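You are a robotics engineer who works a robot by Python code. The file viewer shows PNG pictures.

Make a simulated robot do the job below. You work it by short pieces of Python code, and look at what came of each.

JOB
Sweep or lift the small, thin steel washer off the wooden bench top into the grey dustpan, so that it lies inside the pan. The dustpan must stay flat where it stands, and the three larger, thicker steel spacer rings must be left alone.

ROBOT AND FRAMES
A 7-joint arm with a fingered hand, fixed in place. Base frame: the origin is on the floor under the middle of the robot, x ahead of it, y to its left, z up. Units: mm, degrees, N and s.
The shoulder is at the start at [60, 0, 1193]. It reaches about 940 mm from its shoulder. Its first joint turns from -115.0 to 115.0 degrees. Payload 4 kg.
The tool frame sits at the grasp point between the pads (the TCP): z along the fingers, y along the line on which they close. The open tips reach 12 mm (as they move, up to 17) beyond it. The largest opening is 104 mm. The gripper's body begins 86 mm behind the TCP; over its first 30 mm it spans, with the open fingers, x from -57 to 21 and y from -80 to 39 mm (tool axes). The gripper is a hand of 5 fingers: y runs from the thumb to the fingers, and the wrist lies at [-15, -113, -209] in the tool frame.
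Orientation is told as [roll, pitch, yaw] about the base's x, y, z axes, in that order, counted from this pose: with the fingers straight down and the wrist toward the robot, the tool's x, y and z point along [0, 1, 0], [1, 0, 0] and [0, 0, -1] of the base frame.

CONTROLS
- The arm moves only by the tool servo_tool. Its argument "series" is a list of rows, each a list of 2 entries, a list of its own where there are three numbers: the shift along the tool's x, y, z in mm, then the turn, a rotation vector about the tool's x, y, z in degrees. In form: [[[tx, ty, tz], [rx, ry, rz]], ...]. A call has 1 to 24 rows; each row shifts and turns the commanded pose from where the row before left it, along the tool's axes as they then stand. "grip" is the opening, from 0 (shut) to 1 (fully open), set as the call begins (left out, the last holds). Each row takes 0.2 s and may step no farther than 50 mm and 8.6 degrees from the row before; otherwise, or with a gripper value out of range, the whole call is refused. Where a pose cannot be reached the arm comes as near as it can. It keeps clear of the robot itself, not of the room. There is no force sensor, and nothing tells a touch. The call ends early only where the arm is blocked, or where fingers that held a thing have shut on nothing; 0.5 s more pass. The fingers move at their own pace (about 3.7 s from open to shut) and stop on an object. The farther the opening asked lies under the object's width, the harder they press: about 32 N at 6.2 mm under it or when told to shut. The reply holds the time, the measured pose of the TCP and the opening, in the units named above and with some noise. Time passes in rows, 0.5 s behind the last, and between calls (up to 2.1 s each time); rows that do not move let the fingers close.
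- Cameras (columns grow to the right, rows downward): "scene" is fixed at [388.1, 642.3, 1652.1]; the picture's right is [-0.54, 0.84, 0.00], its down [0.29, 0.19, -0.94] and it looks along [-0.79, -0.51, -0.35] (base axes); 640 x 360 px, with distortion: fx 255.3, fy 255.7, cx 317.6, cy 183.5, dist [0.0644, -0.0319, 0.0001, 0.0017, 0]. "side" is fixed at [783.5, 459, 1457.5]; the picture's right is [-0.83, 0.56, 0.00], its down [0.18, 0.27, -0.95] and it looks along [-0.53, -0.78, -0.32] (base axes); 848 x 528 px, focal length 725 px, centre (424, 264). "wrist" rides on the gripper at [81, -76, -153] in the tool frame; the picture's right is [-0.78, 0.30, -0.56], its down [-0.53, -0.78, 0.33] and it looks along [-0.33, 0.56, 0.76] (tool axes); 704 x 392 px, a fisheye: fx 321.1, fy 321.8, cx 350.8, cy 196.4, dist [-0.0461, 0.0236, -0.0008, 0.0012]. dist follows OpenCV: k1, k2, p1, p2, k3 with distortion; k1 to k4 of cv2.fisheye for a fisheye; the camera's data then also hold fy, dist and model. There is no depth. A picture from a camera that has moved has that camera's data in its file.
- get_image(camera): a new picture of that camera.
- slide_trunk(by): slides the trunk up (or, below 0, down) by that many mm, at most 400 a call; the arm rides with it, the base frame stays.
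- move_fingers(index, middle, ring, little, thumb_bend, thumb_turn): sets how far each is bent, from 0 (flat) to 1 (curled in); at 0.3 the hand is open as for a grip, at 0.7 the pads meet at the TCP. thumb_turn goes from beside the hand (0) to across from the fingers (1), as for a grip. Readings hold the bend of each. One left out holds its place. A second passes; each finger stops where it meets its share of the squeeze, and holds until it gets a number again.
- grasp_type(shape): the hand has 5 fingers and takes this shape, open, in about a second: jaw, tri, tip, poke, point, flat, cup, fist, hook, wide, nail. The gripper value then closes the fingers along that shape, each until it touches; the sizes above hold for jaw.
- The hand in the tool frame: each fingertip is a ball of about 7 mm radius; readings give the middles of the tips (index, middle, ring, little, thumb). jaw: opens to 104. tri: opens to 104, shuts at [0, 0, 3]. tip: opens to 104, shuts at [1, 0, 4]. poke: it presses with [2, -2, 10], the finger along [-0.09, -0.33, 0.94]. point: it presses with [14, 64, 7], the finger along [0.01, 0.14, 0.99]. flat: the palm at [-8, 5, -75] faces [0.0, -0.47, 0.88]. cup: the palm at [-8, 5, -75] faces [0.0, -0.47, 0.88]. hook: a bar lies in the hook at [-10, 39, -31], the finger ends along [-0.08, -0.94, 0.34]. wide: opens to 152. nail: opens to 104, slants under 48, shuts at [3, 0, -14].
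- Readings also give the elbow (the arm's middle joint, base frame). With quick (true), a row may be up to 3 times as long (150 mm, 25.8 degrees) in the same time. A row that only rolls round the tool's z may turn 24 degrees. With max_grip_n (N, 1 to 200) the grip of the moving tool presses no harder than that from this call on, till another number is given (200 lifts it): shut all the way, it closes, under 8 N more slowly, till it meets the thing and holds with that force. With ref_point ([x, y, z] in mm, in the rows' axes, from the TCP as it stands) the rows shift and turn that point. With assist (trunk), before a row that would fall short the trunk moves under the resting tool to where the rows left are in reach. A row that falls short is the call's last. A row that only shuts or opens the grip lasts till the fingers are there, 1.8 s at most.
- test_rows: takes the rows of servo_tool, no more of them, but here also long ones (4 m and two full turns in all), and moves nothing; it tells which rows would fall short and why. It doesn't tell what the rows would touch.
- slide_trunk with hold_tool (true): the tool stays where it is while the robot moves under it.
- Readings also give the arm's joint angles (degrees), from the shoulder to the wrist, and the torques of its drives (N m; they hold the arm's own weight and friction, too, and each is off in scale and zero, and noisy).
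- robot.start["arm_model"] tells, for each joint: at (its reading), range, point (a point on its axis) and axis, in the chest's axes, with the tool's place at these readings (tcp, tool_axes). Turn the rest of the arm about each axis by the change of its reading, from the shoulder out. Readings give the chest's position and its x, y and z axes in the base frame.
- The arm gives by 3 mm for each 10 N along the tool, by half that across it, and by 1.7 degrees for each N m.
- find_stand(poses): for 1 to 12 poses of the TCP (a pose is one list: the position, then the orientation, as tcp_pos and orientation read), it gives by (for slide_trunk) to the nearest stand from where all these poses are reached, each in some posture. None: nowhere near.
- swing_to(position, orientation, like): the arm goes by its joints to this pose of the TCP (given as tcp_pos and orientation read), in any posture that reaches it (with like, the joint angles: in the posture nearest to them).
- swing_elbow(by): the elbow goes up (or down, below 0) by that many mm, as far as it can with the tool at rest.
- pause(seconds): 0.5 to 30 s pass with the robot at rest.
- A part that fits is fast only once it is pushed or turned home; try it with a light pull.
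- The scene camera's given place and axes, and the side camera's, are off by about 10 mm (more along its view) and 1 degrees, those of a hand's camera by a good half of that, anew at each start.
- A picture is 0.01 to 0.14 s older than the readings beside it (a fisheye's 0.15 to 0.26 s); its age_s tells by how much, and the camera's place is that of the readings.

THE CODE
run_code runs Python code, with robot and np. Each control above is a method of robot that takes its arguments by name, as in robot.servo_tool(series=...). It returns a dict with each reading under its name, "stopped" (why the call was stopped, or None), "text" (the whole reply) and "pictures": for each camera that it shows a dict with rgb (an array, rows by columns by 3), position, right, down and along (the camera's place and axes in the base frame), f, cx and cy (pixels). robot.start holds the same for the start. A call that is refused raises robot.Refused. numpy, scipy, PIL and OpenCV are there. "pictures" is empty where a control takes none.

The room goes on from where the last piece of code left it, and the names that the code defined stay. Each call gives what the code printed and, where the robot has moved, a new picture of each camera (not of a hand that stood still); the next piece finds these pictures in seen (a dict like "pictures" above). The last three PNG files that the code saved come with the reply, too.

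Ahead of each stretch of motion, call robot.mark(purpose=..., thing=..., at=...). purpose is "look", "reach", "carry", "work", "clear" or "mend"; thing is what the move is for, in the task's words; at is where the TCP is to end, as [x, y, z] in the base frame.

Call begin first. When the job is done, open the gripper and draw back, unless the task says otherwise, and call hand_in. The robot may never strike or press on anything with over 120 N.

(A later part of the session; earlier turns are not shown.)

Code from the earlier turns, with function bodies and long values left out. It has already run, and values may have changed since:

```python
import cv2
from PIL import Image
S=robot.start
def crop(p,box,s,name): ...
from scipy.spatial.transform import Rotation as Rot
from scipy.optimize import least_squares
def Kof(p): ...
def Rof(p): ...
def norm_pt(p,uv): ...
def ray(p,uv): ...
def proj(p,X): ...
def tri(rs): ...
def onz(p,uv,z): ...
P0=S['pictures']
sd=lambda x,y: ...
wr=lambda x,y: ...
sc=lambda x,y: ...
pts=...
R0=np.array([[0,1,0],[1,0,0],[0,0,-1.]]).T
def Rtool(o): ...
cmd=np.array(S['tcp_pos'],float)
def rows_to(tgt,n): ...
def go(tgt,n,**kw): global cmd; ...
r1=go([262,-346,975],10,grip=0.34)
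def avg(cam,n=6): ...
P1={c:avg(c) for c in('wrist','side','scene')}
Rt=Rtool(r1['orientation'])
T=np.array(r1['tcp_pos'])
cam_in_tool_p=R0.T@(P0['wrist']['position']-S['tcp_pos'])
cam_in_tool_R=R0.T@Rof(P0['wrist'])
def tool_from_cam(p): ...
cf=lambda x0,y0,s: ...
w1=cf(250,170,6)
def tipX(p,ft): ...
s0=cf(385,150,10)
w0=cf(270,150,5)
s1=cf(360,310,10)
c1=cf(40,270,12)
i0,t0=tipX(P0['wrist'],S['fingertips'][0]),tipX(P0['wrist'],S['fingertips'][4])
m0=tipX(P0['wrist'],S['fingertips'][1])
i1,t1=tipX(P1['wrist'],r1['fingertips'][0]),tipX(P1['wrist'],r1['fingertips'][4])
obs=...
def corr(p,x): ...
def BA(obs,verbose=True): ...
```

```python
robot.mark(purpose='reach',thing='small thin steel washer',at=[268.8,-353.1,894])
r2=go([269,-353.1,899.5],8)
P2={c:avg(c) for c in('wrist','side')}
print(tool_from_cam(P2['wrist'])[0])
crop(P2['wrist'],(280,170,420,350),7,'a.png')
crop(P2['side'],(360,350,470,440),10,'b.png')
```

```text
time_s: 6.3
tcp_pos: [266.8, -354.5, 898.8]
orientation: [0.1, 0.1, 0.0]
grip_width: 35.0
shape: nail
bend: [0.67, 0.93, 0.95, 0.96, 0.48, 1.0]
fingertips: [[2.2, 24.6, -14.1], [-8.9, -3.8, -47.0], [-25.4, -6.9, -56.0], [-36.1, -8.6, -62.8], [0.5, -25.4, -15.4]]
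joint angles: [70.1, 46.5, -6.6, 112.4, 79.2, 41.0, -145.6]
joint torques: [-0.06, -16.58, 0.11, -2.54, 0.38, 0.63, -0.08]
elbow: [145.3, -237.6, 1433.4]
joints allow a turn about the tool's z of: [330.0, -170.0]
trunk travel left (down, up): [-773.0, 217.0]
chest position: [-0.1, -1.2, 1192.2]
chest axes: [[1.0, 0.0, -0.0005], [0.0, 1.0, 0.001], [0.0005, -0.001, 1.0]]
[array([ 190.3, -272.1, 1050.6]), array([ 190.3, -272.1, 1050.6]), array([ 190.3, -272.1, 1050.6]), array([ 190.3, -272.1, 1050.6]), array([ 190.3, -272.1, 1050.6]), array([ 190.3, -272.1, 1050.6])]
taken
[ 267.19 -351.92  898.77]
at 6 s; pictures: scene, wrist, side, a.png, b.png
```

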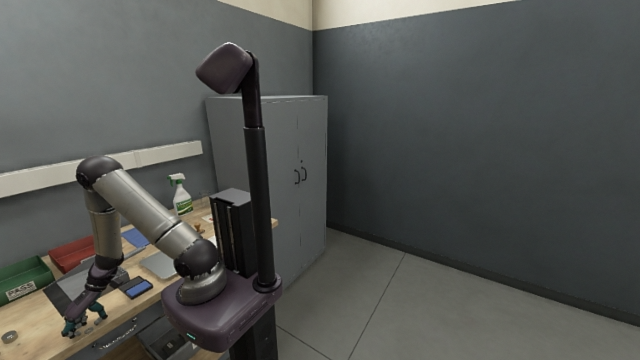

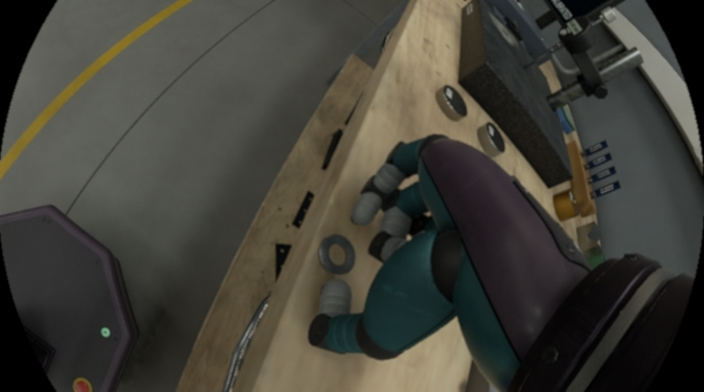

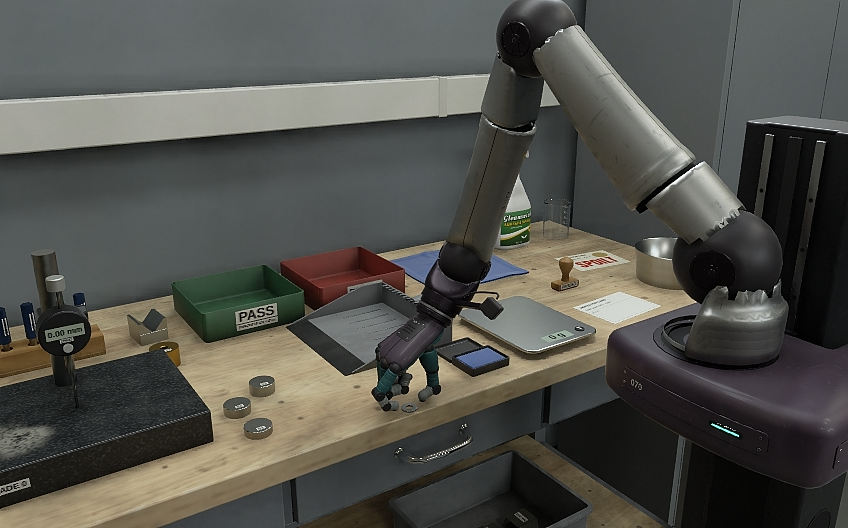

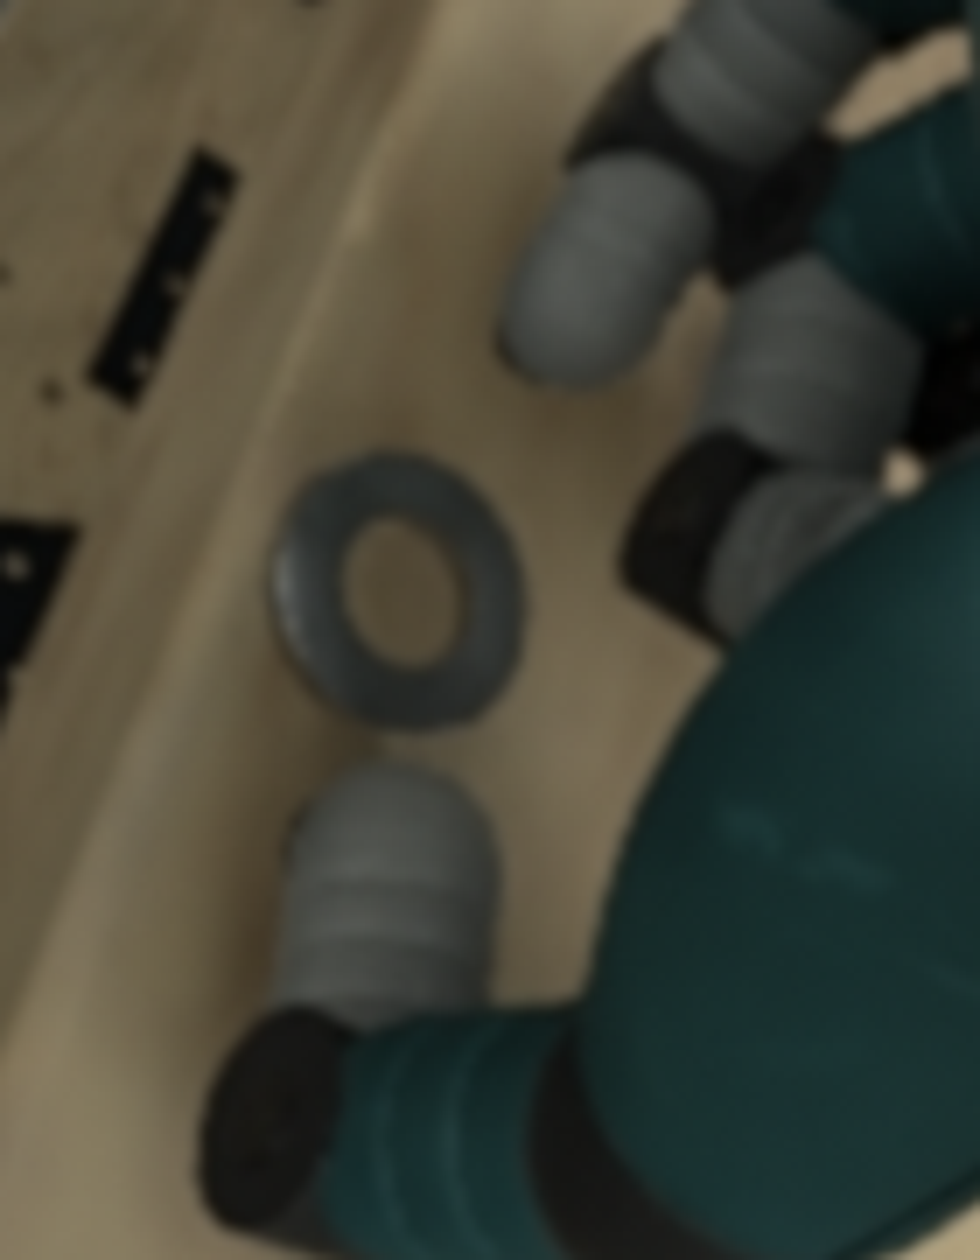

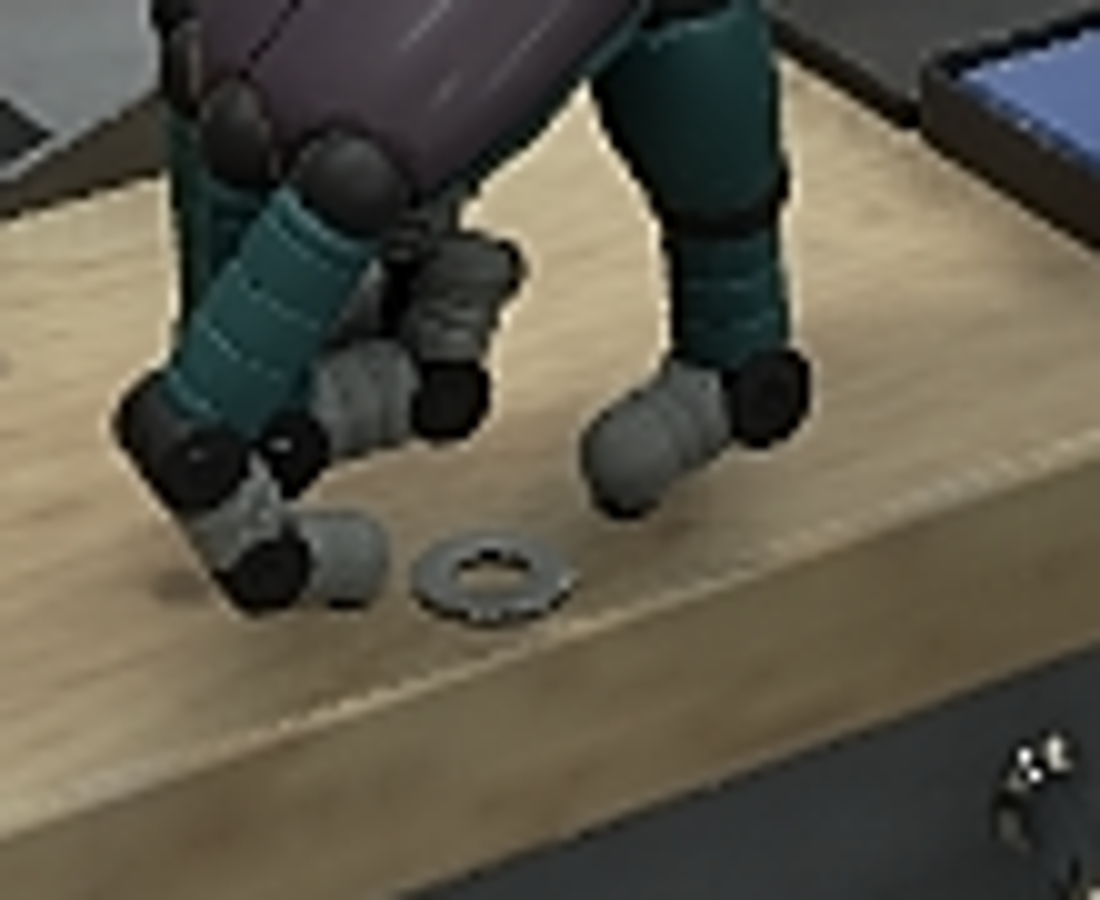

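```python
w2=cf(280,170,7);s2=cf(360,350,10)
i2,t2=tipX(P2['wrist'],r2['fingertips'][0]),tipX(P2['wrist'],r2['fingertips'][4])
obs2=obs+[('wrist',P2['wrist'],'washer',w2(400,591),.4),('side',P2['side'],i2,s2(343,557),.5),('side',P2['side'],t2,s2(631,456),.5)]
C,Xs,zb=BA(obs2)
T,R=tool_from_cam(P2['wrist']); print('washer in tool',R.T@(Xs['washer']-T), i2,t2)
q=corr(P2['wrist'],C['wrist'])
im=np.array(Image.fromarray(P2['wrist']['rgb'].astype(np.uint8)).crop((280,170,420,350)).resize((980,1260),Image.BICUBIC))
im=np.clip(im*1.6,0,255).astype(np.uint8)
def dr(X,col):
    u=(proj(q,X)+.5-[280,170])*7; cv2.circle(im,(int(u[0]),int(u[1])),3,col,-1)
for a in np.linspace(0,6.28,40):
    dr([Xs['washer'][0]+12*np.cos(a),Xs['washer'][1]+12*np.sin(a),zb+2.5],(255,0,0))
for k in np.linspace(0,1,30):
    X=i2*k+t2*(1-k); dr([X[0],X[1],zb+2.5],(0,255,0))
for X,rad in((i2,7),(t2,8)):
    d=X-q['position'];d/=np.linalg.norm(d);e1=np.cross(d,[0,0,1]);e1/=np.linalg.norm(e1);e2=np.cross(d,e1)
    for a in np.linspace(0,6.28,30): dr(X+rad*(e1*np.cos(a)+e2*np.sin(a)),(255,255,0))
Image.fromarray(im).save('a.png')
```

```text
cost 27.943335656889168 cams [[ 7.51 -2.76  1.24 -0.26  0.14 -0.23]
 [ 2.14  0.43 -0.27  0.06 -0.5  -0.24]
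 [-4.38 -3.44 -6.43  0.04 -0.44 -0.2 ]] z 900.0995660524097 0.6721713384770895
backfar [  85.27 -738.5   950.  ] [ 6.72 13.29  6.36]
backnear [  85.15 -495.03  946.65] [5.56 8.85 5.14]
ink [ 127.56 -375.26  913.6 ] [1.45 1.95 2.36]
k1 [ 306.11 -376.25  900.11] [0.48 0.65 0.67]
k2 [ 263.36 -416.24  900.11] [0.58 0.79 0.68]
k3 [ 300.14 -453.52  900.1 ] [0.74 0.99 0.68]
k4 [ 414.6  -415.54  900.09] [0.73 1.16 0.68]
k5 [ 419.5  -474.97  900.1 ] [0.87 1.29 0.68]
lipfar [ 296.91 -738.98  896.79] [2.23 4.89 3.5 ]
lipfar_in [ 252.41 -737.97  902.77] [2.3  5.06 3.66]
lipnear [ 297.91 -495.25  900.27] [3.07 7.27 4.54]
washer [ 267.54 -349.93  901.58] [0.37 0.47 0.67]
side washer [0.24 0.57]
wrist washer [-1.22  0.05]
wrist k1 [-0.67  0.06]
wrist k2 [-1.58  0.17]
side [ 235.64 -345.36  990.84] [-1.45 -0.03]
wrist [ 235.64 -345.36  990.84] [ 1.73 -0.05]
wrist washer [ 1.16 -0.08]
side [ 291.83 -349.81  912.81] [1.08 0.09]
washer in tool [ 1.99  0.34 -2.81] [ 291.83 -349.81  912.81] [ 241.83 -351.36  914.24]
at 6 s; pictures: a.png
```

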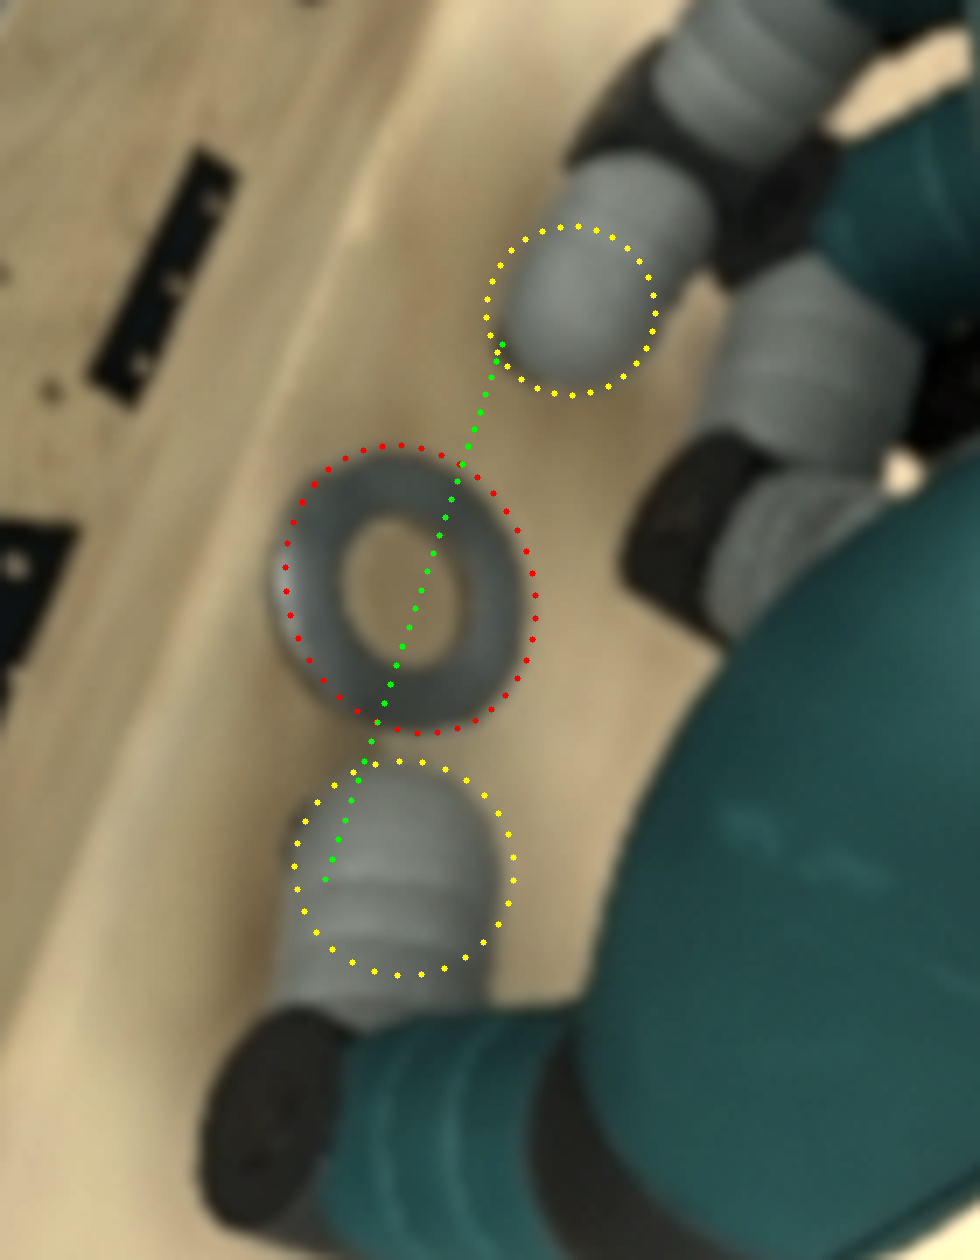

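```python
# observations with explicit tool poses
poses=[tool_from_cam(P['wrist']) for P in(P0,P1,P2)]
O=[]
for k,v in pts.items():
    if k in('s1','s2','s3'): continue
    for c,uv in v.items(): O.append((c,0,k,uv,0.4 if k[0] in 'kw' else 1.0))
O+=[('wrist',1,'washer',w1(281,590),.4),('wrist',1,'k1',w1(523,442),.5),('wrist',1,'k2',w1(655,820),.8),('wrist',2,'washer',w2(400,591),.4)]
F0=np.array(S['fingertips']);F1=np.array(r1['fingertips'])
O+=[('side',0,F0[0],s0(358,580),.5),('side',0,F0[4],s0(1047,443),.5),
('wrist',0,F0[0],w0(432,138),1.2),('wrist',0,F0[1],w0(526,205),1.5),('wrist',0,F0[4],w0(162,1015),1.2),
('side',1,F1[0],s1(408,492),.4),('side',1,F1[4],s1(702,398),.4),
('wrist',2,F1[0],w2(577,310),.6),('wrist',2,F1[4],w2(394,866),.6),
('scene',1,F1[0],c1(415,532),.8),('scene',1,F1[4],c1(642,412),.8),
('side',2,F1[0],s2(343,557),.4),('side',2,F1[4],s2(631,456),.4)]
def BA2(O,poses):
    names=sorted({o[2] for o in O if isinstance(o[2],str)}); n0=19+6*len(poses)
    ci={'wrist':0,'side':6,'scene':12}
    def PP(x): return [(T+d[:3],Rot.from_rotvec(np.radians(d[3:])).as_matrix()@R) for (T,R),d in zip(poses,x[19:n0].reshape(-1,6))]
    def f(x):
        X_=dict(zip(names,x[n0:].reshape(-1,3))); res=[]; ps=PP(x)
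        for c,i,n,uv,sg in O:
            T,R=ps[i]; X=X_[n] if isinstance(n,str) else T+R@n
            p=dict(P0[c])
            if c=='wrist':
                p['position']=T+R@cam_in_tool_p; p['right'],p['down'],p['along']=(R@cam_in_tool_R).T
            res+=list((proj(corr(p,x[ci[c]:ci[c]+6]),X)-uv)/sg)
        res+=list(x[:18]/np.array([5,5,7,.7,.7,.7,10,10,15,1,1,1,10,10,15,1,1,1]))
        res+=list((x[19:n0].reshape(-1,6)/[.8,.8,.8,.1,.1,.1]).ravel())
        for n in names:
            if n[0]=='k': res.append((X_[n][2]-x[18])/.1)
        res.append((X_['washer'][2]-x[18]-1.5)/.4)
        return np.array(res)
    s=least_squares(f,np.r_[np.zeros(18),900,np.zeros(n0-19),np.ravel([Xs[n] for n in names])])
    X_=dict(zip(names,s.x[n0:].reshape(-1,3))); T,R=PP(s.x)[-1]
    print('cost',s.cost,s.x[:18].reshape(3,6),'z',s.x[18],s.x[19:n0].reshape(-1,6),'washer',X_['washer'],'T',T,'in tool',R.T@(X_['washer']-T),sep='\n')
    return {c:s.x[i:i+6] for c,i in ci.items()},X_,s.x[18]
C,Xs,zb=BA2(O,poses); print(Xs)
```

```text
cost
17.51331433770603
[[ 7.66 -1.95  2.28 -0.09  0.1  -0.37]
 [ 5.52  0.15  2.12  0.04 -0.7  -0.24]
 [-2.53 -3.88 -1.77 -0.03 -0.65 -0.2 ]]
z
900.5359859937771
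[[-0.19 -0.17 -0.4  -0.03  0.02  0.  ]
 [-0.51  0.89  0.22  0.03 -0.01 -0.01]
 [ 0.72 -0.72  0.16 -0.   -0.01 -0.01]]
washer
[ 267.76 -350.1   902.12]
T
[ 267.91 -352.64  898.93]
in tool
[ 2.55 -0.17 -3.18]
{'backfar': array([  86.92, -738.62,  950.01]), 'backnear': array([  85.9 , -495.78,  946.48]), 'ink': array([ 128.23, -375.97,  913.69]), 'k1': array([ 306.15, -375.77,  900.54]), 'k2': array([ 263.76, -415.97,  900.54]), 'k3': array([ 300.67, -453.34,  900.53]), 'k4': array([ 414.7 , -415.15,  900.53]), 'k5': array([ 419.8 , -474.42,  900.53]), 'lipfar': array([ 298.51, -737.7 ,  897.55]), 'lipfar_in': array([ 254.14, -736.81,  903.49]), 'lipnear': array([ 298.45, -495.14,  900.56]), 'washer': array([ 267.76, -350.1 ,  902.12])}
at 6 s; pictures: none, as the robot has not moved
```

```python
r3=go(cmd+[0,0.7,-6.2],3)
```

```text
time_s: 7.5
tcp_pos: [268.9, -353.5, 893.5]
orientation: [0.0, 0.0, 0.0]
grip_width: 35.3
shape: nail
bend: [0.68, 0.93, 0.95, 0.96, 0.48, 1.0]
fingertips: [[2.2, 24.6, -14.1], [-8.9, -3.8, -47.0], [-25.4, -6.9, -56.0], [-36.1, -8.6, -62.8], [0.5, -25.4, -15.4]]
joint angles: [70.4, 47.4, -6.2, 112.3, 80.2, 40.7, -146.9]
joint torques: [-0.1, -16.68, -0.24, -2.03, 0.21, 0.54, -0.07]
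elbow: [145.5, -243.8, 1432.4]
joints allow a turn about the tool's z of: [60.0, -170.0]
trunk travel left (down, up): [-773.0, 217.0]
chest position: [-0.1, -1.1, 1192.2]
chest axes: [[1.0, 0.0, -0.0005], [0.0, 1.0, 0.0009], [0.0005, -0.0009, 1.0]]
at 8 s; pictures: scene, wrist, side
```

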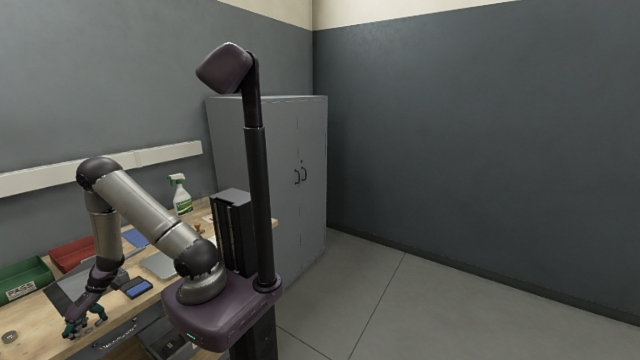

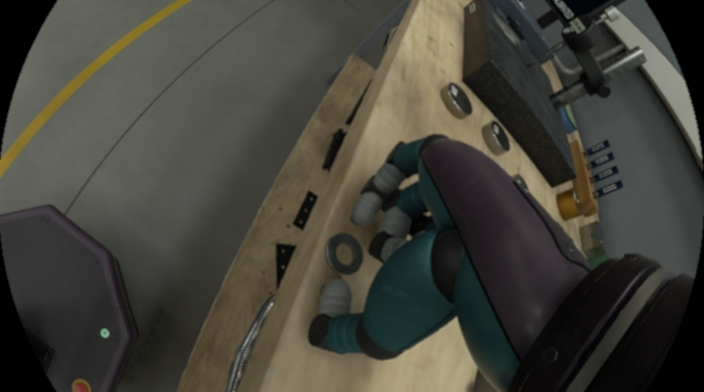

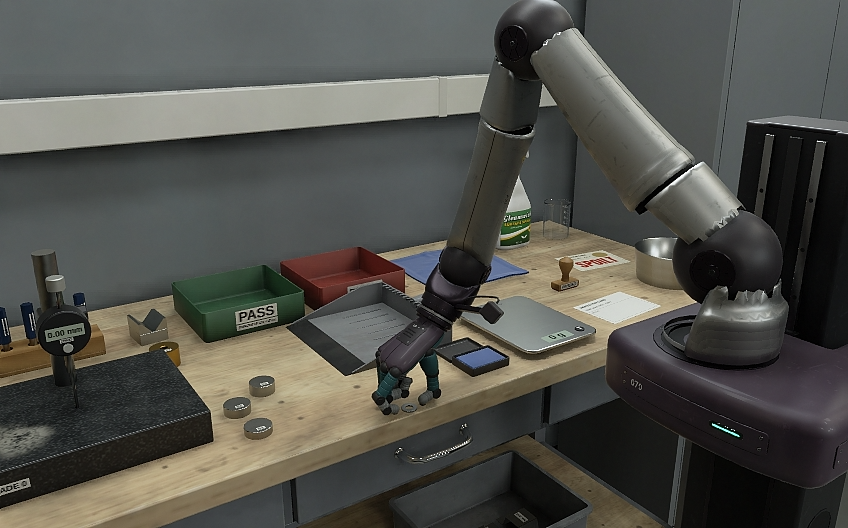

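```python
P3={c:avg(c) for c in('wrist','side')}
print(tool_from_cam(P3['wrist'])[0])
p=dict(P3['wrist']);p['rgb']=np.clip(p['rgb']*1.6,0,255)
crop(p,(280,170,420,350),7,'a.png')
crop(P3['side'],(360,350,470,440),10,'b.png')
am=S['arm_model']
def jac(qs):
    P=np.array(am['point'],float);A=np.array(am['axis'],float);t=np.array(am['tcp'],float)
    for i in range(7):
        Rr=Rot.from_rotvec(A[i]/np.linalg.norm(A[i])*np.radians(qs[i]-am['at'][i])).as_matrix()
        for j in range(i+1,7): P[j]=P[i]+Rr@(P[j]-P[i]);A[j]=Rr@A[j]
        t=P[i]+Rr@(t-P[i])
    return t,np.array([np.cross(A[i],t-P[i]) for i in range(7)])/1000
print(jac(r3['joint angles']), jac(r2['joint angles'])[0])
```

```text
[array([ 191.2, -270.6, 1045.2]), array([ 191.2, -270.6, 1045.2]), array([ 191.2, -270.6, 1045.2]), array([ 191.2, -270.6, 1045.2]), array([ 191.2, -270.6, 1045.2]), array([ 191.2, -270.6, 1045.2])]
taken
[ 268.44 -350.55  893.63]
(array([ 267.42, -352.96, -298.79]), array([[-0.35, -0.21, -0.  ],
       [-0.1 ,  0.28, -0.4 ],
       [ 0.45,  0.21,  0.06],
       [-0.15,  0.51, -0.14],
       [ 0.09, -0.1 ,  0.04],
       [ 0.17,  0.13,  0.1 ],
       [ 0.01,  0.04,  0.01]])) [ 267.06 -353.62 -293.09]
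at 8 s; pictures: a.png, b.png
```

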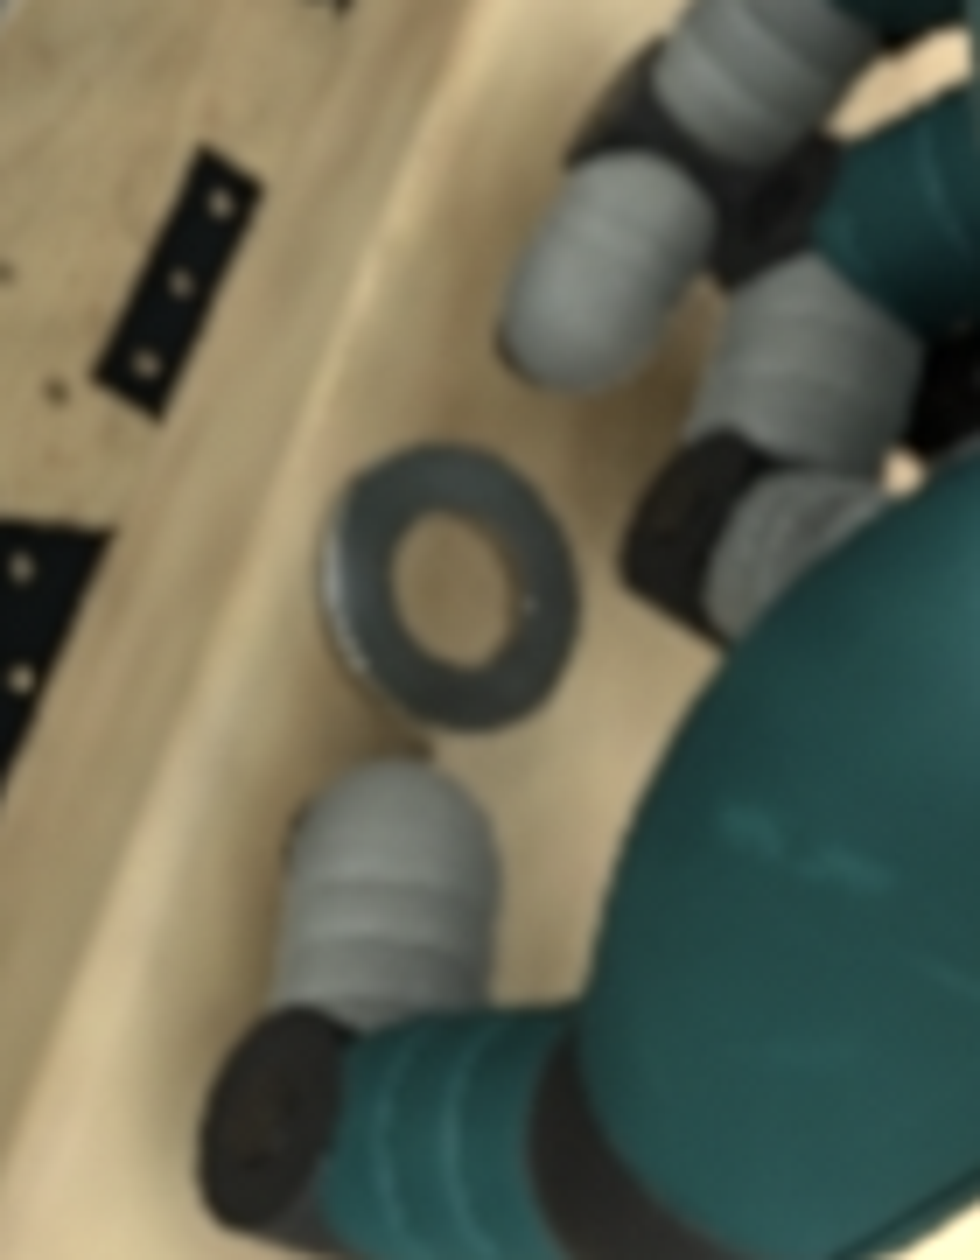

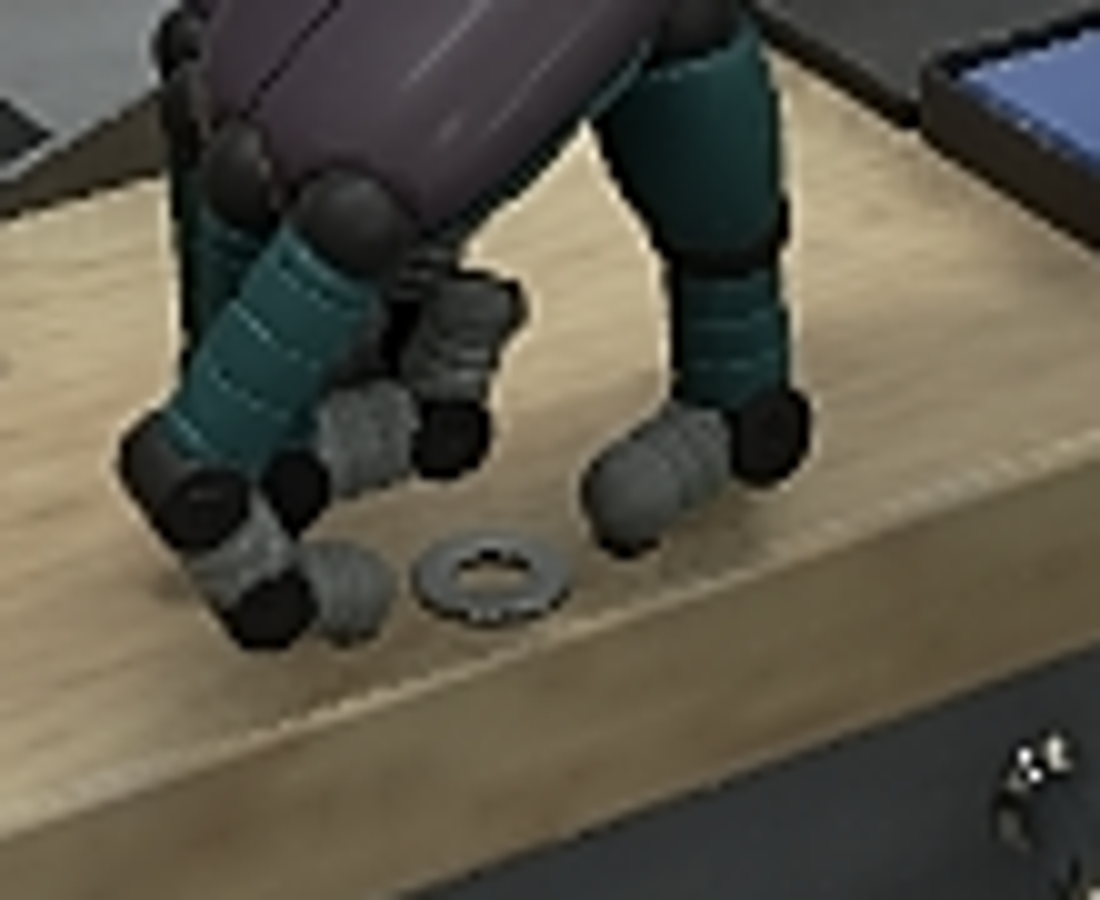

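```python
r4=go(cmd+[0,-0.2,-1.2],1)
```

```text
time_s: 8.0
tcp_pos: [269.0, -353.5, 893.6]
orientation: [0.0, -0.1, 0.0]
grip_width: 34.9
shape: nail
bend: [0.68, 0.93, 0.95, 0.96, 0.48, 1.0]
fingertips: [[2.2, 24.6, -14.1], [-8.9, -3.8, -47.0], [-25.4, -6.9, -56.0], [-36.1, -8.6, -62.8], [0.5, -25.4, -15.4]]
joint angles: [70.4, 47.4, -6.2, 112.3, 80.2, 40.7, -146.9]
joint torques: [0.27, -14.92, -0.38, -1.8, 0.1, 0.29, -0.12]
elbow: [144.0, -241.9, 1432.5]
joints allow a turn about the tool's z of: [60.0, -170.0]
trunk travel left (down, up): [-773.0, 217.0]
chest position: [-0.2, -1.0, 1192.2]
chest axes: [[1.0, 0.0, -0.0004], [0.0, 1.0, 0.0008], [0.0004, -0.0008, 1.0]]
at 8 s; pictures: scene, wrist, side
```

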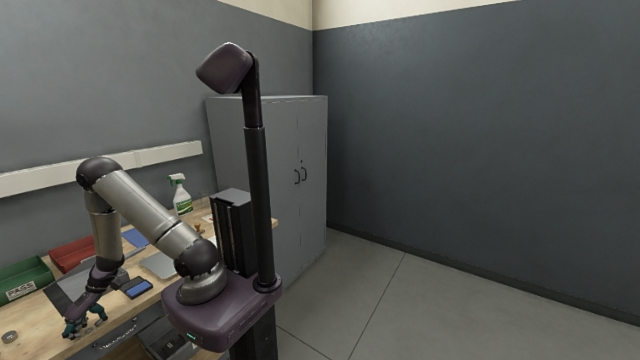

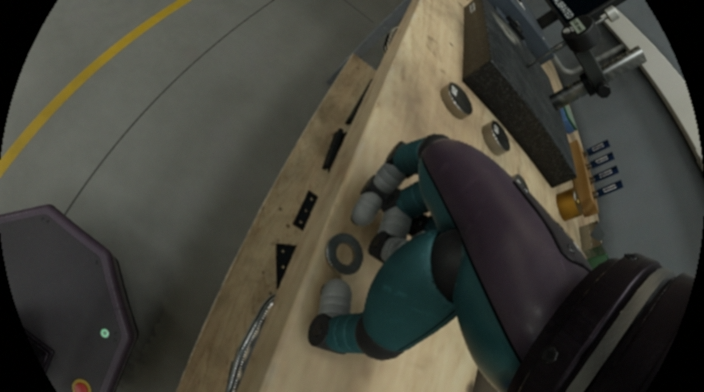

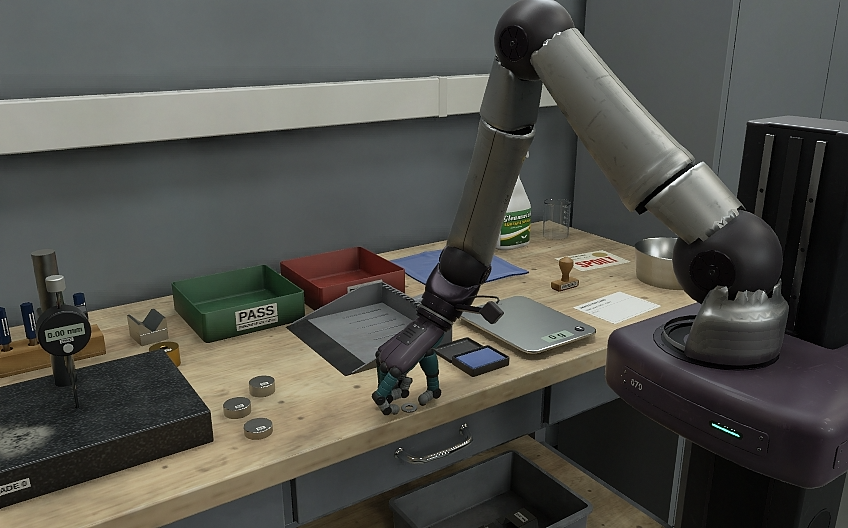

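```python
r5=robot.servo_tool(series=[[[0,0,0],[0,0,0]]],grip=0,max_grip_n=5); print(r5['text'])
def look(sbox=(360,350,470,440)):
    P={c:avg(c,4) for c in('wrist','side')}
    p=dict(P['wrist']);p['rgb']=np.clip(p['rgb']*1.6,0,255)
    crop(p,(280,170,420,350),6,'a.png'); crop(P['side'],sbox,10,'b.png'); return P
P5=look()
```

```text
time_s: 9.6
tcp_pos: [268.5, -353.9, 893.7]
orientation: [0.0, 0.0, -0.1]
grip_width: 17.8
shape: nail
bend: [0.73, 0.97, 0.98, 1.0, 0.5, 1.0]
fingertips: [[2.4, 16.3, -13.8], [-9.0, -2.5, -52.8], [-24.9, -7.1, -59.6], [-36.4, -7.0, -66.0], [2.9, -18.1, -16.0]]
joint angles: [70.4, 47.4, -6.2, 112.3, 80.2, 40.7, -146.8]
joint torques: [-0.74, -15.51, -0.14, -1.28, 0.07, 0.32, -0.05]
elbow: [144.0, -241.9, 1432.5]
joints allow a turn about the tool's z of: [60.0, -170.0]
trunk travel left (down, up): [-773.0, 217.0]
chest position: [-0.4, -1.0, 1192.2]
chest axes: [[1.0, -0.0001, -0.0003], [0.0001, 1.0, 0.0007], [0.0003, -0.0007, 1.0]]
[array([ 190.8, -270.9, 1045.4]), array([ 190.8, -270.9, 1045.4]), array([ 190.8, -270.9, 1045.4]), array([ 190.8, -270.9, 1045.4])]
taken
at 10 s; pictures: scene, wrist, side, a.png, b.png
```

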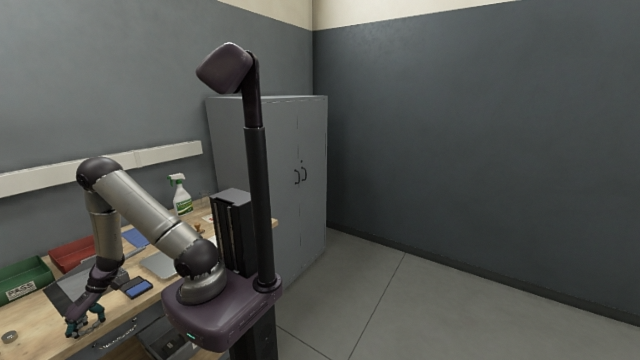

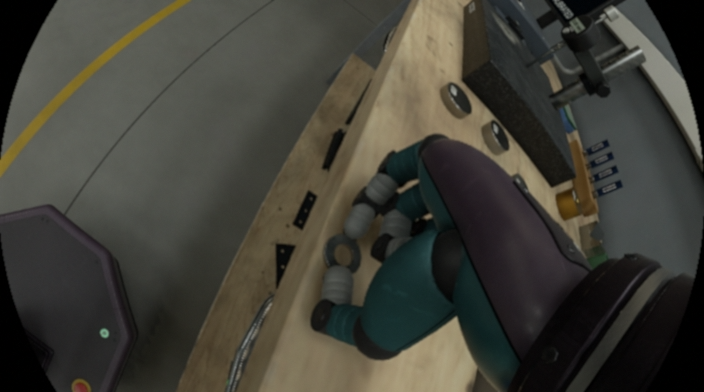

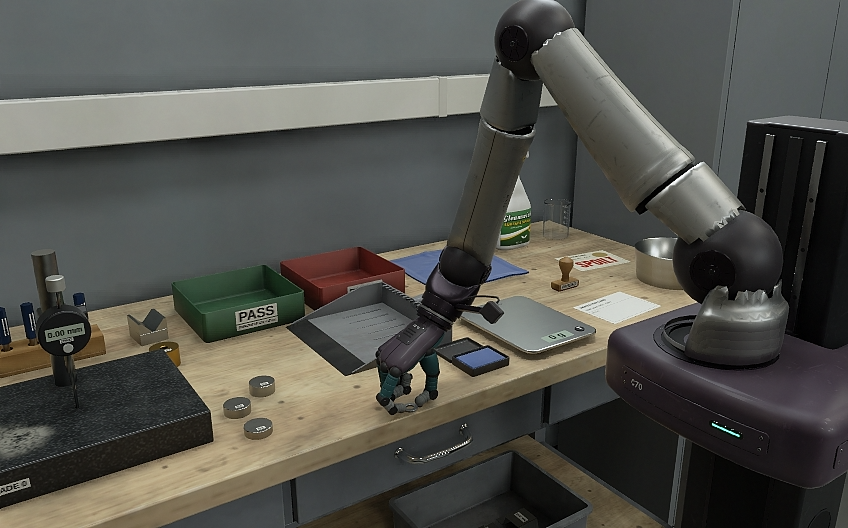

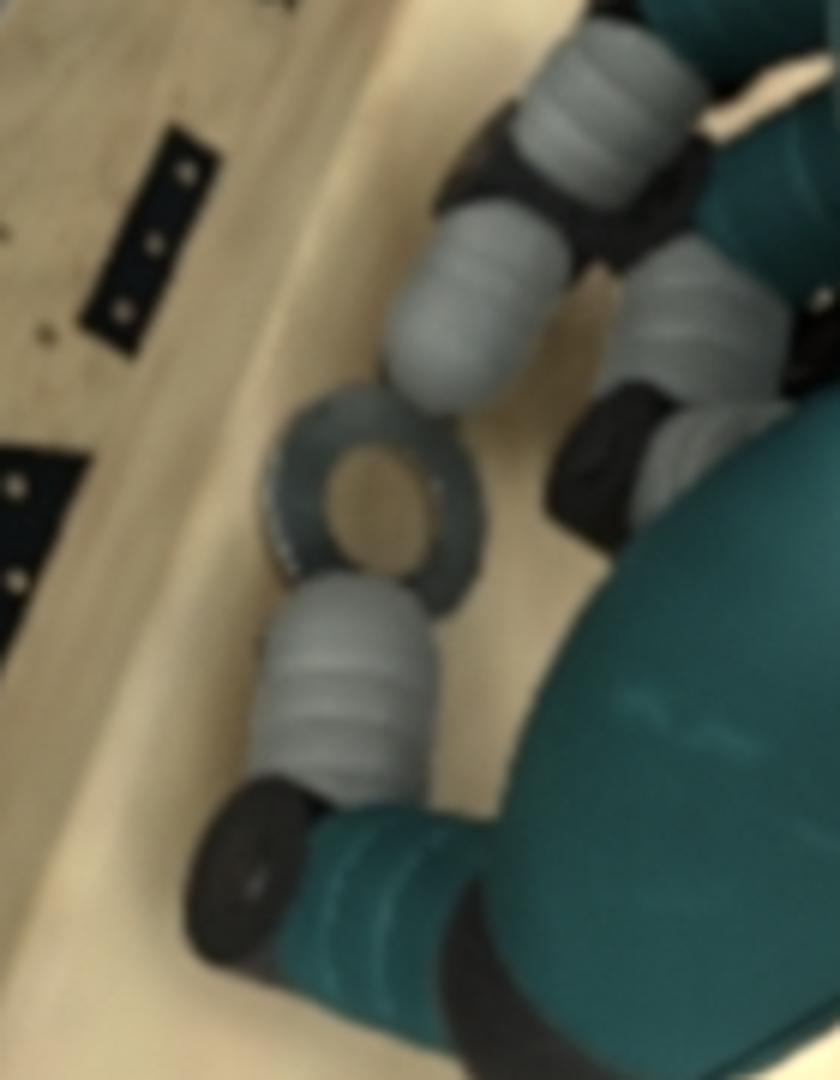

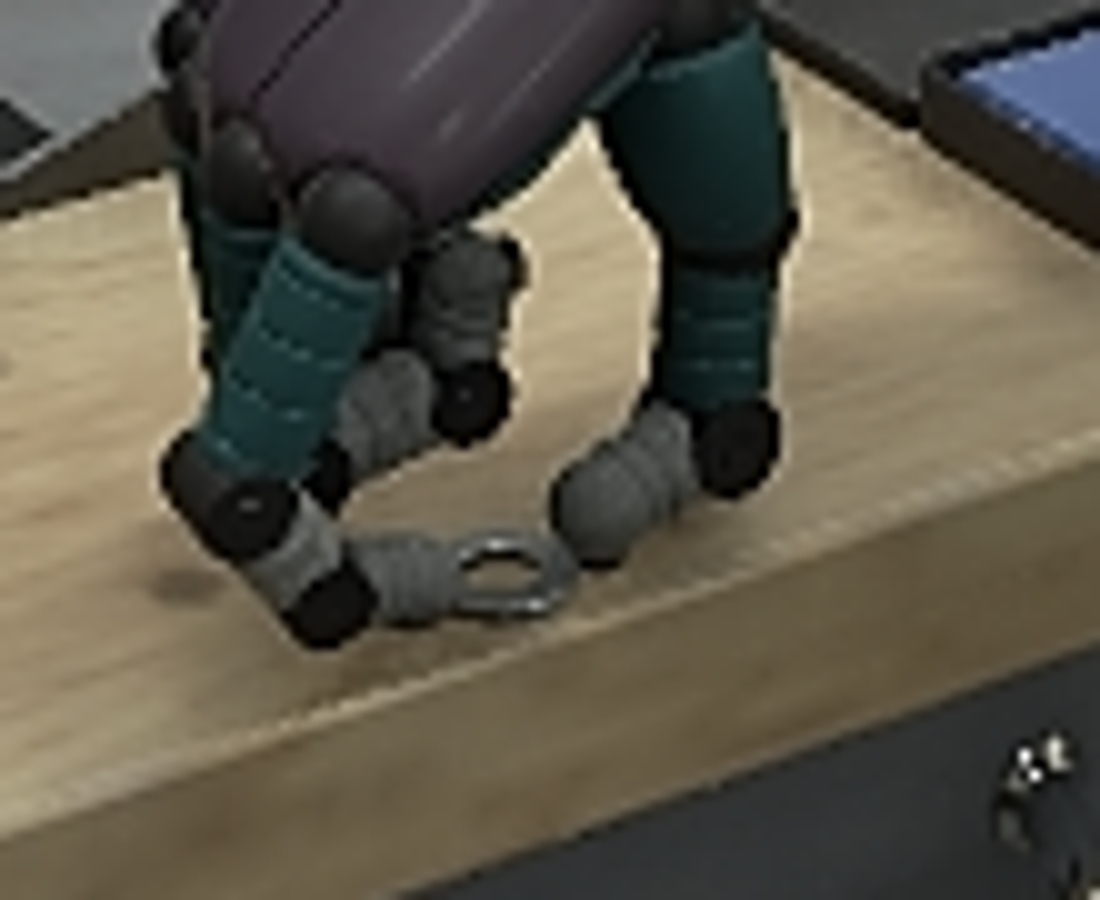

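```python
robot.mark(purpose='carry',thing='small thin steel washer',at=[178,-615,899])
r6=robot.servo_tool(series=[[[0,0,-5],[0,0,0]],[[0,0,-8],[0,0,0]],[[0,0,-8],[0,0,0]]]); cmd=cmd+[0,0,21]; print(r6['text'])
P6=look((360,340,470,430))
```

```text
time_s: 10.7
tcp_pos: [267.0, -353.7, 914.0]
orientation: [0.0, 0.0, 0.0]
grip_width: 16.7
shape: nail
bend: [0.73, 1.0, 1.0, 1.0, 0.5, 1.0]
fingertips: [[3.2, 15.6, -13.7], [-9.1, -2.2, -57.7], [-24.9, -4.9, -64.4], [-37.3, -5.8, -69.2], [3.4, -18.3, -13.9]]
joint angles: [69.7, 44.2, -7.1, 113.1, 77.4, 41.6, -143.4]
joint torques: [-0.81, -17.09, -0.49, -2.4, 0.22, 0.78, 0.0]
elbow: [146.8, -229.2, 1445.1]
joints allow a turn about the tool's z of: [330.0, -170.0]
trunk travel left (down, up): [-773.0, 217.0]
chest position: [-0.1, -1.0, 1192.1]
chest axes: [[1.0, 0.0, -0.0005], [0.0, 1.0, 0.0008], [0.0005, -0.0008, 1.0]]
[array([ 190.4, -271.4, 1063.1]), array([ 190.4, -271.4, 1063.1]), array([ 190.4, -271.4, 1063.1]), array([ 190.4, -271.4, 1063.1])]
taken
at 11 s; pictures: scene, wrist, side, a.png, b.png
```

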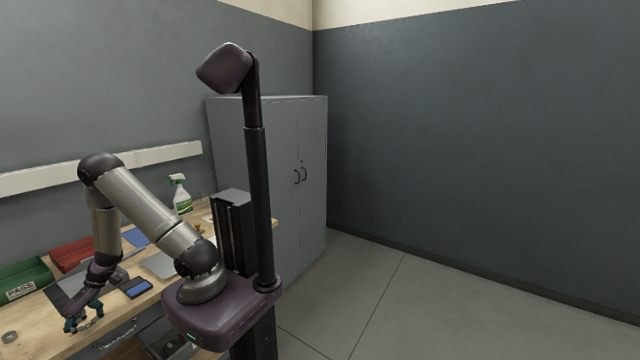

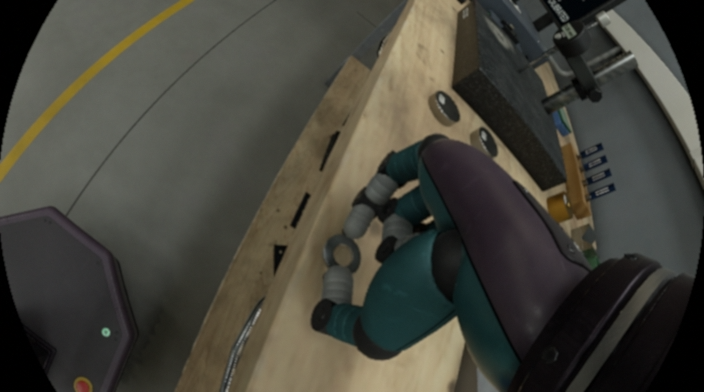

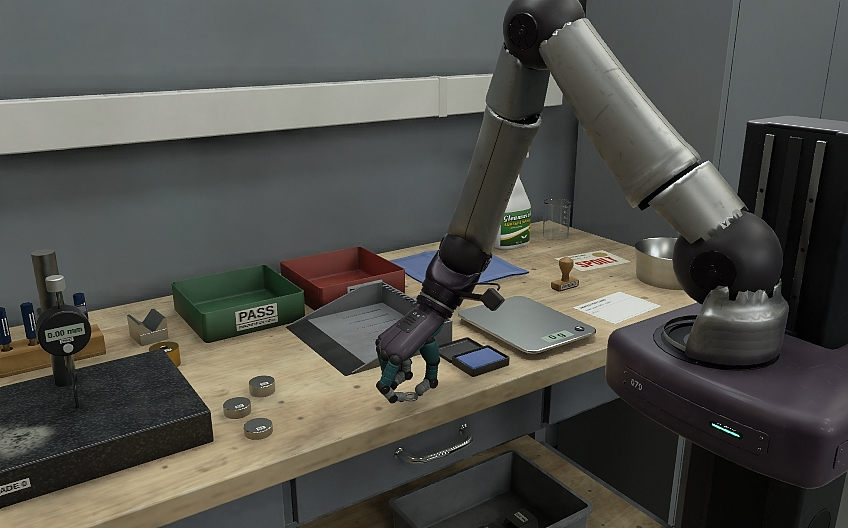

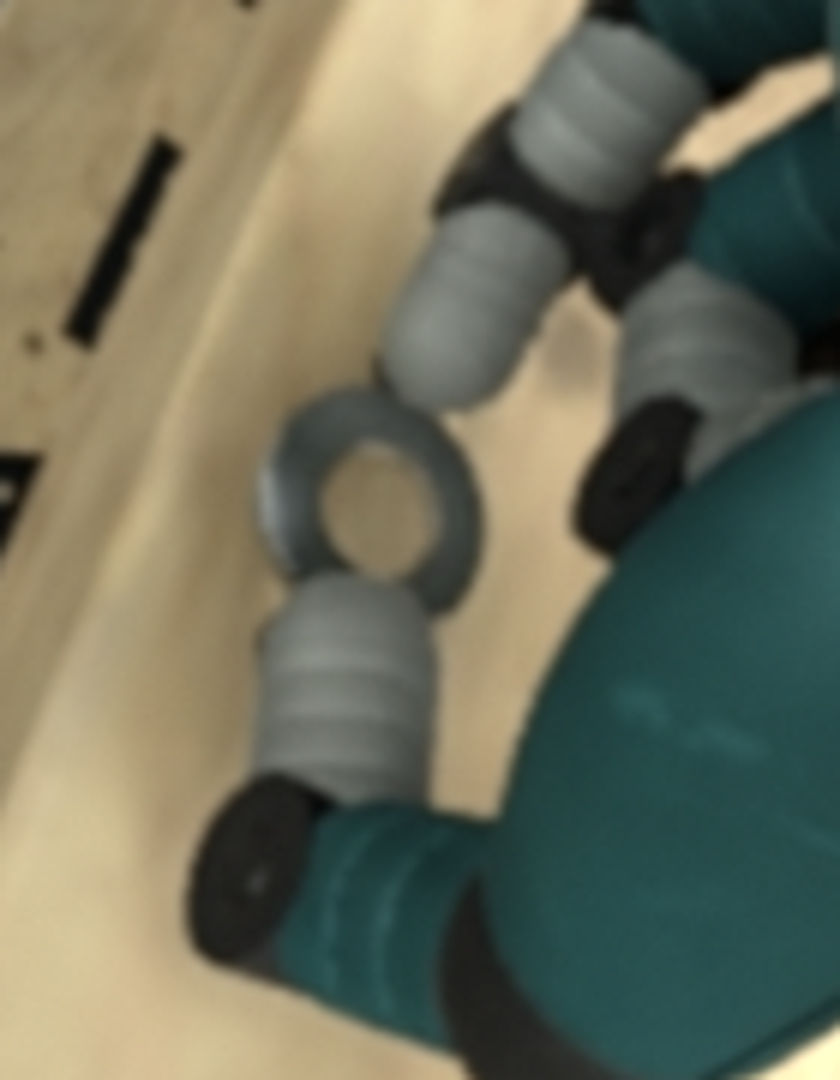

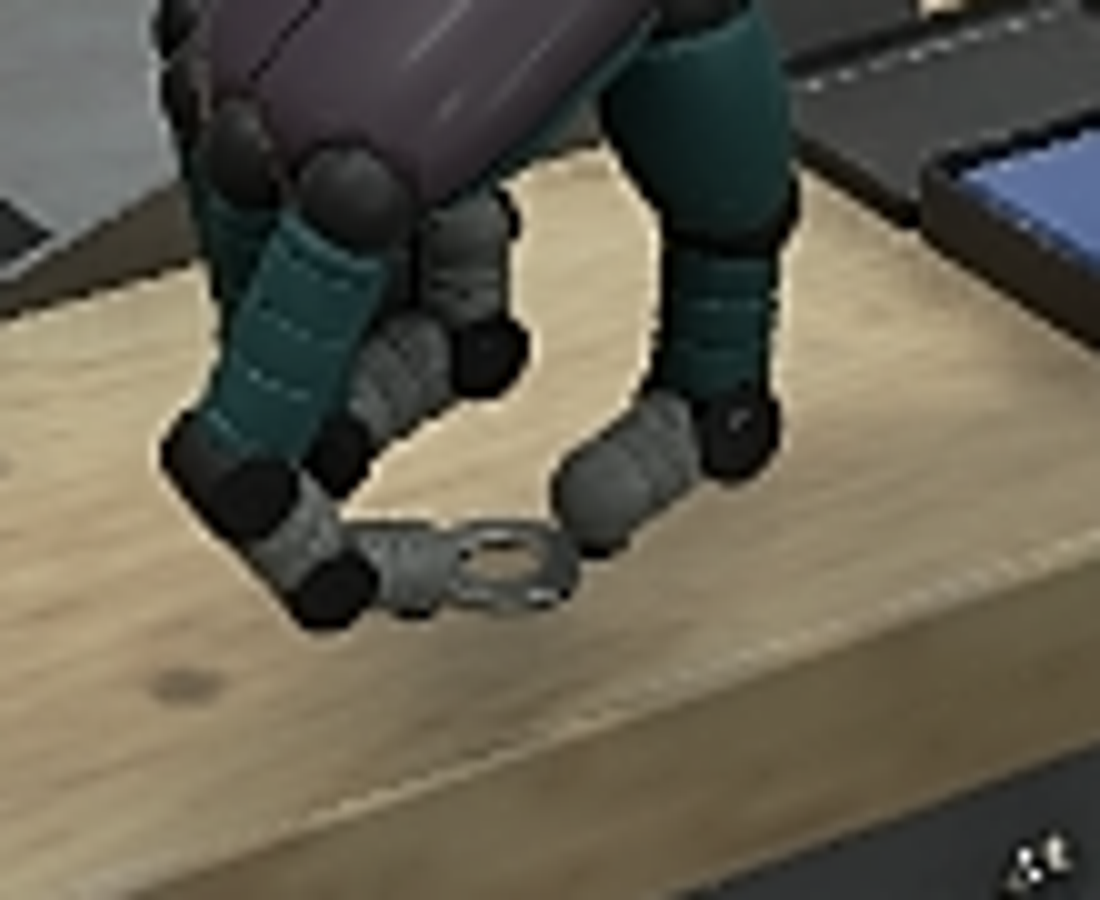

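```python
qs=corr(P0['side'],C['side'])
for k,(q_,z_) in dict(lipnear=((583,504),900.5),lipfar=((346,311),900.5),innear=((660,454),905),infar=((431,279),905),backfarfloor=((729,210),903)).items(): print(k,onz(qs,sd(*q_),z_))
B=np.array([cmd,cmd+[0,-35,62],[182,-600,980],[178,-617,914]],float)
n=18;t=np.linspace(0,1,n+1);t=0.75*t*t*(3-2*t)+0.25*t
path=((1-t)**3)[:,None]*B[0]+(3*t*(1-t)**2)[:,None]*B[1]+(3*t*t*(1-t))[:,None]*B[2]+(t**3)[:,None]*B[3]
rows=[[[float(v) for v in R0.T@d],[0,0,0]] for d in np.diff(path,axis=0)]
print(path)
tr=robot.test_rows(series=rows)['text'];print(tr)
if 'every row is in reach' in tr:
    r7=robot.servo_tool(series=rows);cmd=path[-1].copy();print(r7['text'])
    P7=look((310,265,420,355))
```

```text
lipnear [ 298.33 -495.31  900.5 ]
lipfar [ 300.95 -729.57  900.5 ]
innear [ 254.42 -509.49  905.  ]
infar [ 255.59 -732.63  905.  ]
backfarfloor [  88.98 -734.47  903.  ]
[[ 269.   -352.6   913.1 ]
 [ 268.89 -354.98  916.85]
 [ 268.28 -359.68  922.56]
 [ 266.69 -367.5   929.55]
 [ 263.69 -379.12  937.13]
 [ 258.99 -394.92  944.58]
 [ 252.5  -414.84  951.25]
 [ 244.4  -438.32  956.58]
 [ 235.05 -464.33  960.11]
 [ 225.   -491.55  961.55]
 [ 214.88 -518.45  960.76]
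 [ 205.32 -543.56  957.8 ]
 [ 196.9  -565.59  952.88]
 [ 190.01 -583.67  946.43]
 [ 184.84 -597.38  938.99]
 [ 181.36 -606.84  931.25]
 [ 179.33 -612.65  923.99]
 [ 178.35 -615.71  917.98]
 [ 178.   -617.    914.  ]]
every row is in reach
fingertips at the last pose, as now bent (base frame): [[193.0, -615.0, 927.0], [175.0, -627.0, 971.0], [172.0, -643.0, 978.0], [171.0, -655.0, 983.0], [159.0, -615.0, 928.0]]
time_s: 13.1
tcp_pos: [221.0, -501.0, 960.3]
orientation: [0.1, 0.0, 0.0]
grip_width: 0.0
shape: nail
bend: [0.76, 0.93, 0.95, 0.96, 0.5, 1.0]
fingertips: [[4.7, 5.2, -14.3], [-8.6, -3.9, -47.1], [-25.6, -6.3, -56.3], [-37.2, -8.1, -62.3], [3.0, -9.6, -14.7]]
joint angles: [75.0, 51.0, -14.5, 84.8, 59.9, 59.2, -123.1]
joint torques: [-0.01, -20.01, -1.16, -4.78, 0.56, 0.49, 0.0]
elbow: [128.5, -262.3, 1410.2]
joints allow a turn about the tool's z of: [330.0, -120.0]
trunk travel left (down, up): [-773.0, 217.0]
chest position: [-0.5, -1.9, 1193.0]
chest axes: [[1.0, 0.0, -0.0003], [0.0, 1.0, 0.0014], [0.0003, -0.0014, 1.0]]
stopped in row 10: the held thing left the tool; the commanded pose is now the measured one
[array([ 144. , -419.7, 1112.9]), array([ 144. , -419.7, 1112.9]), array([ 144. , -419.7, 1112.9]), array([ 144. , -419.7, 1112.9])]
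taken
at 13 s; pictures: scene, wrist, side, a.png, b.png
```

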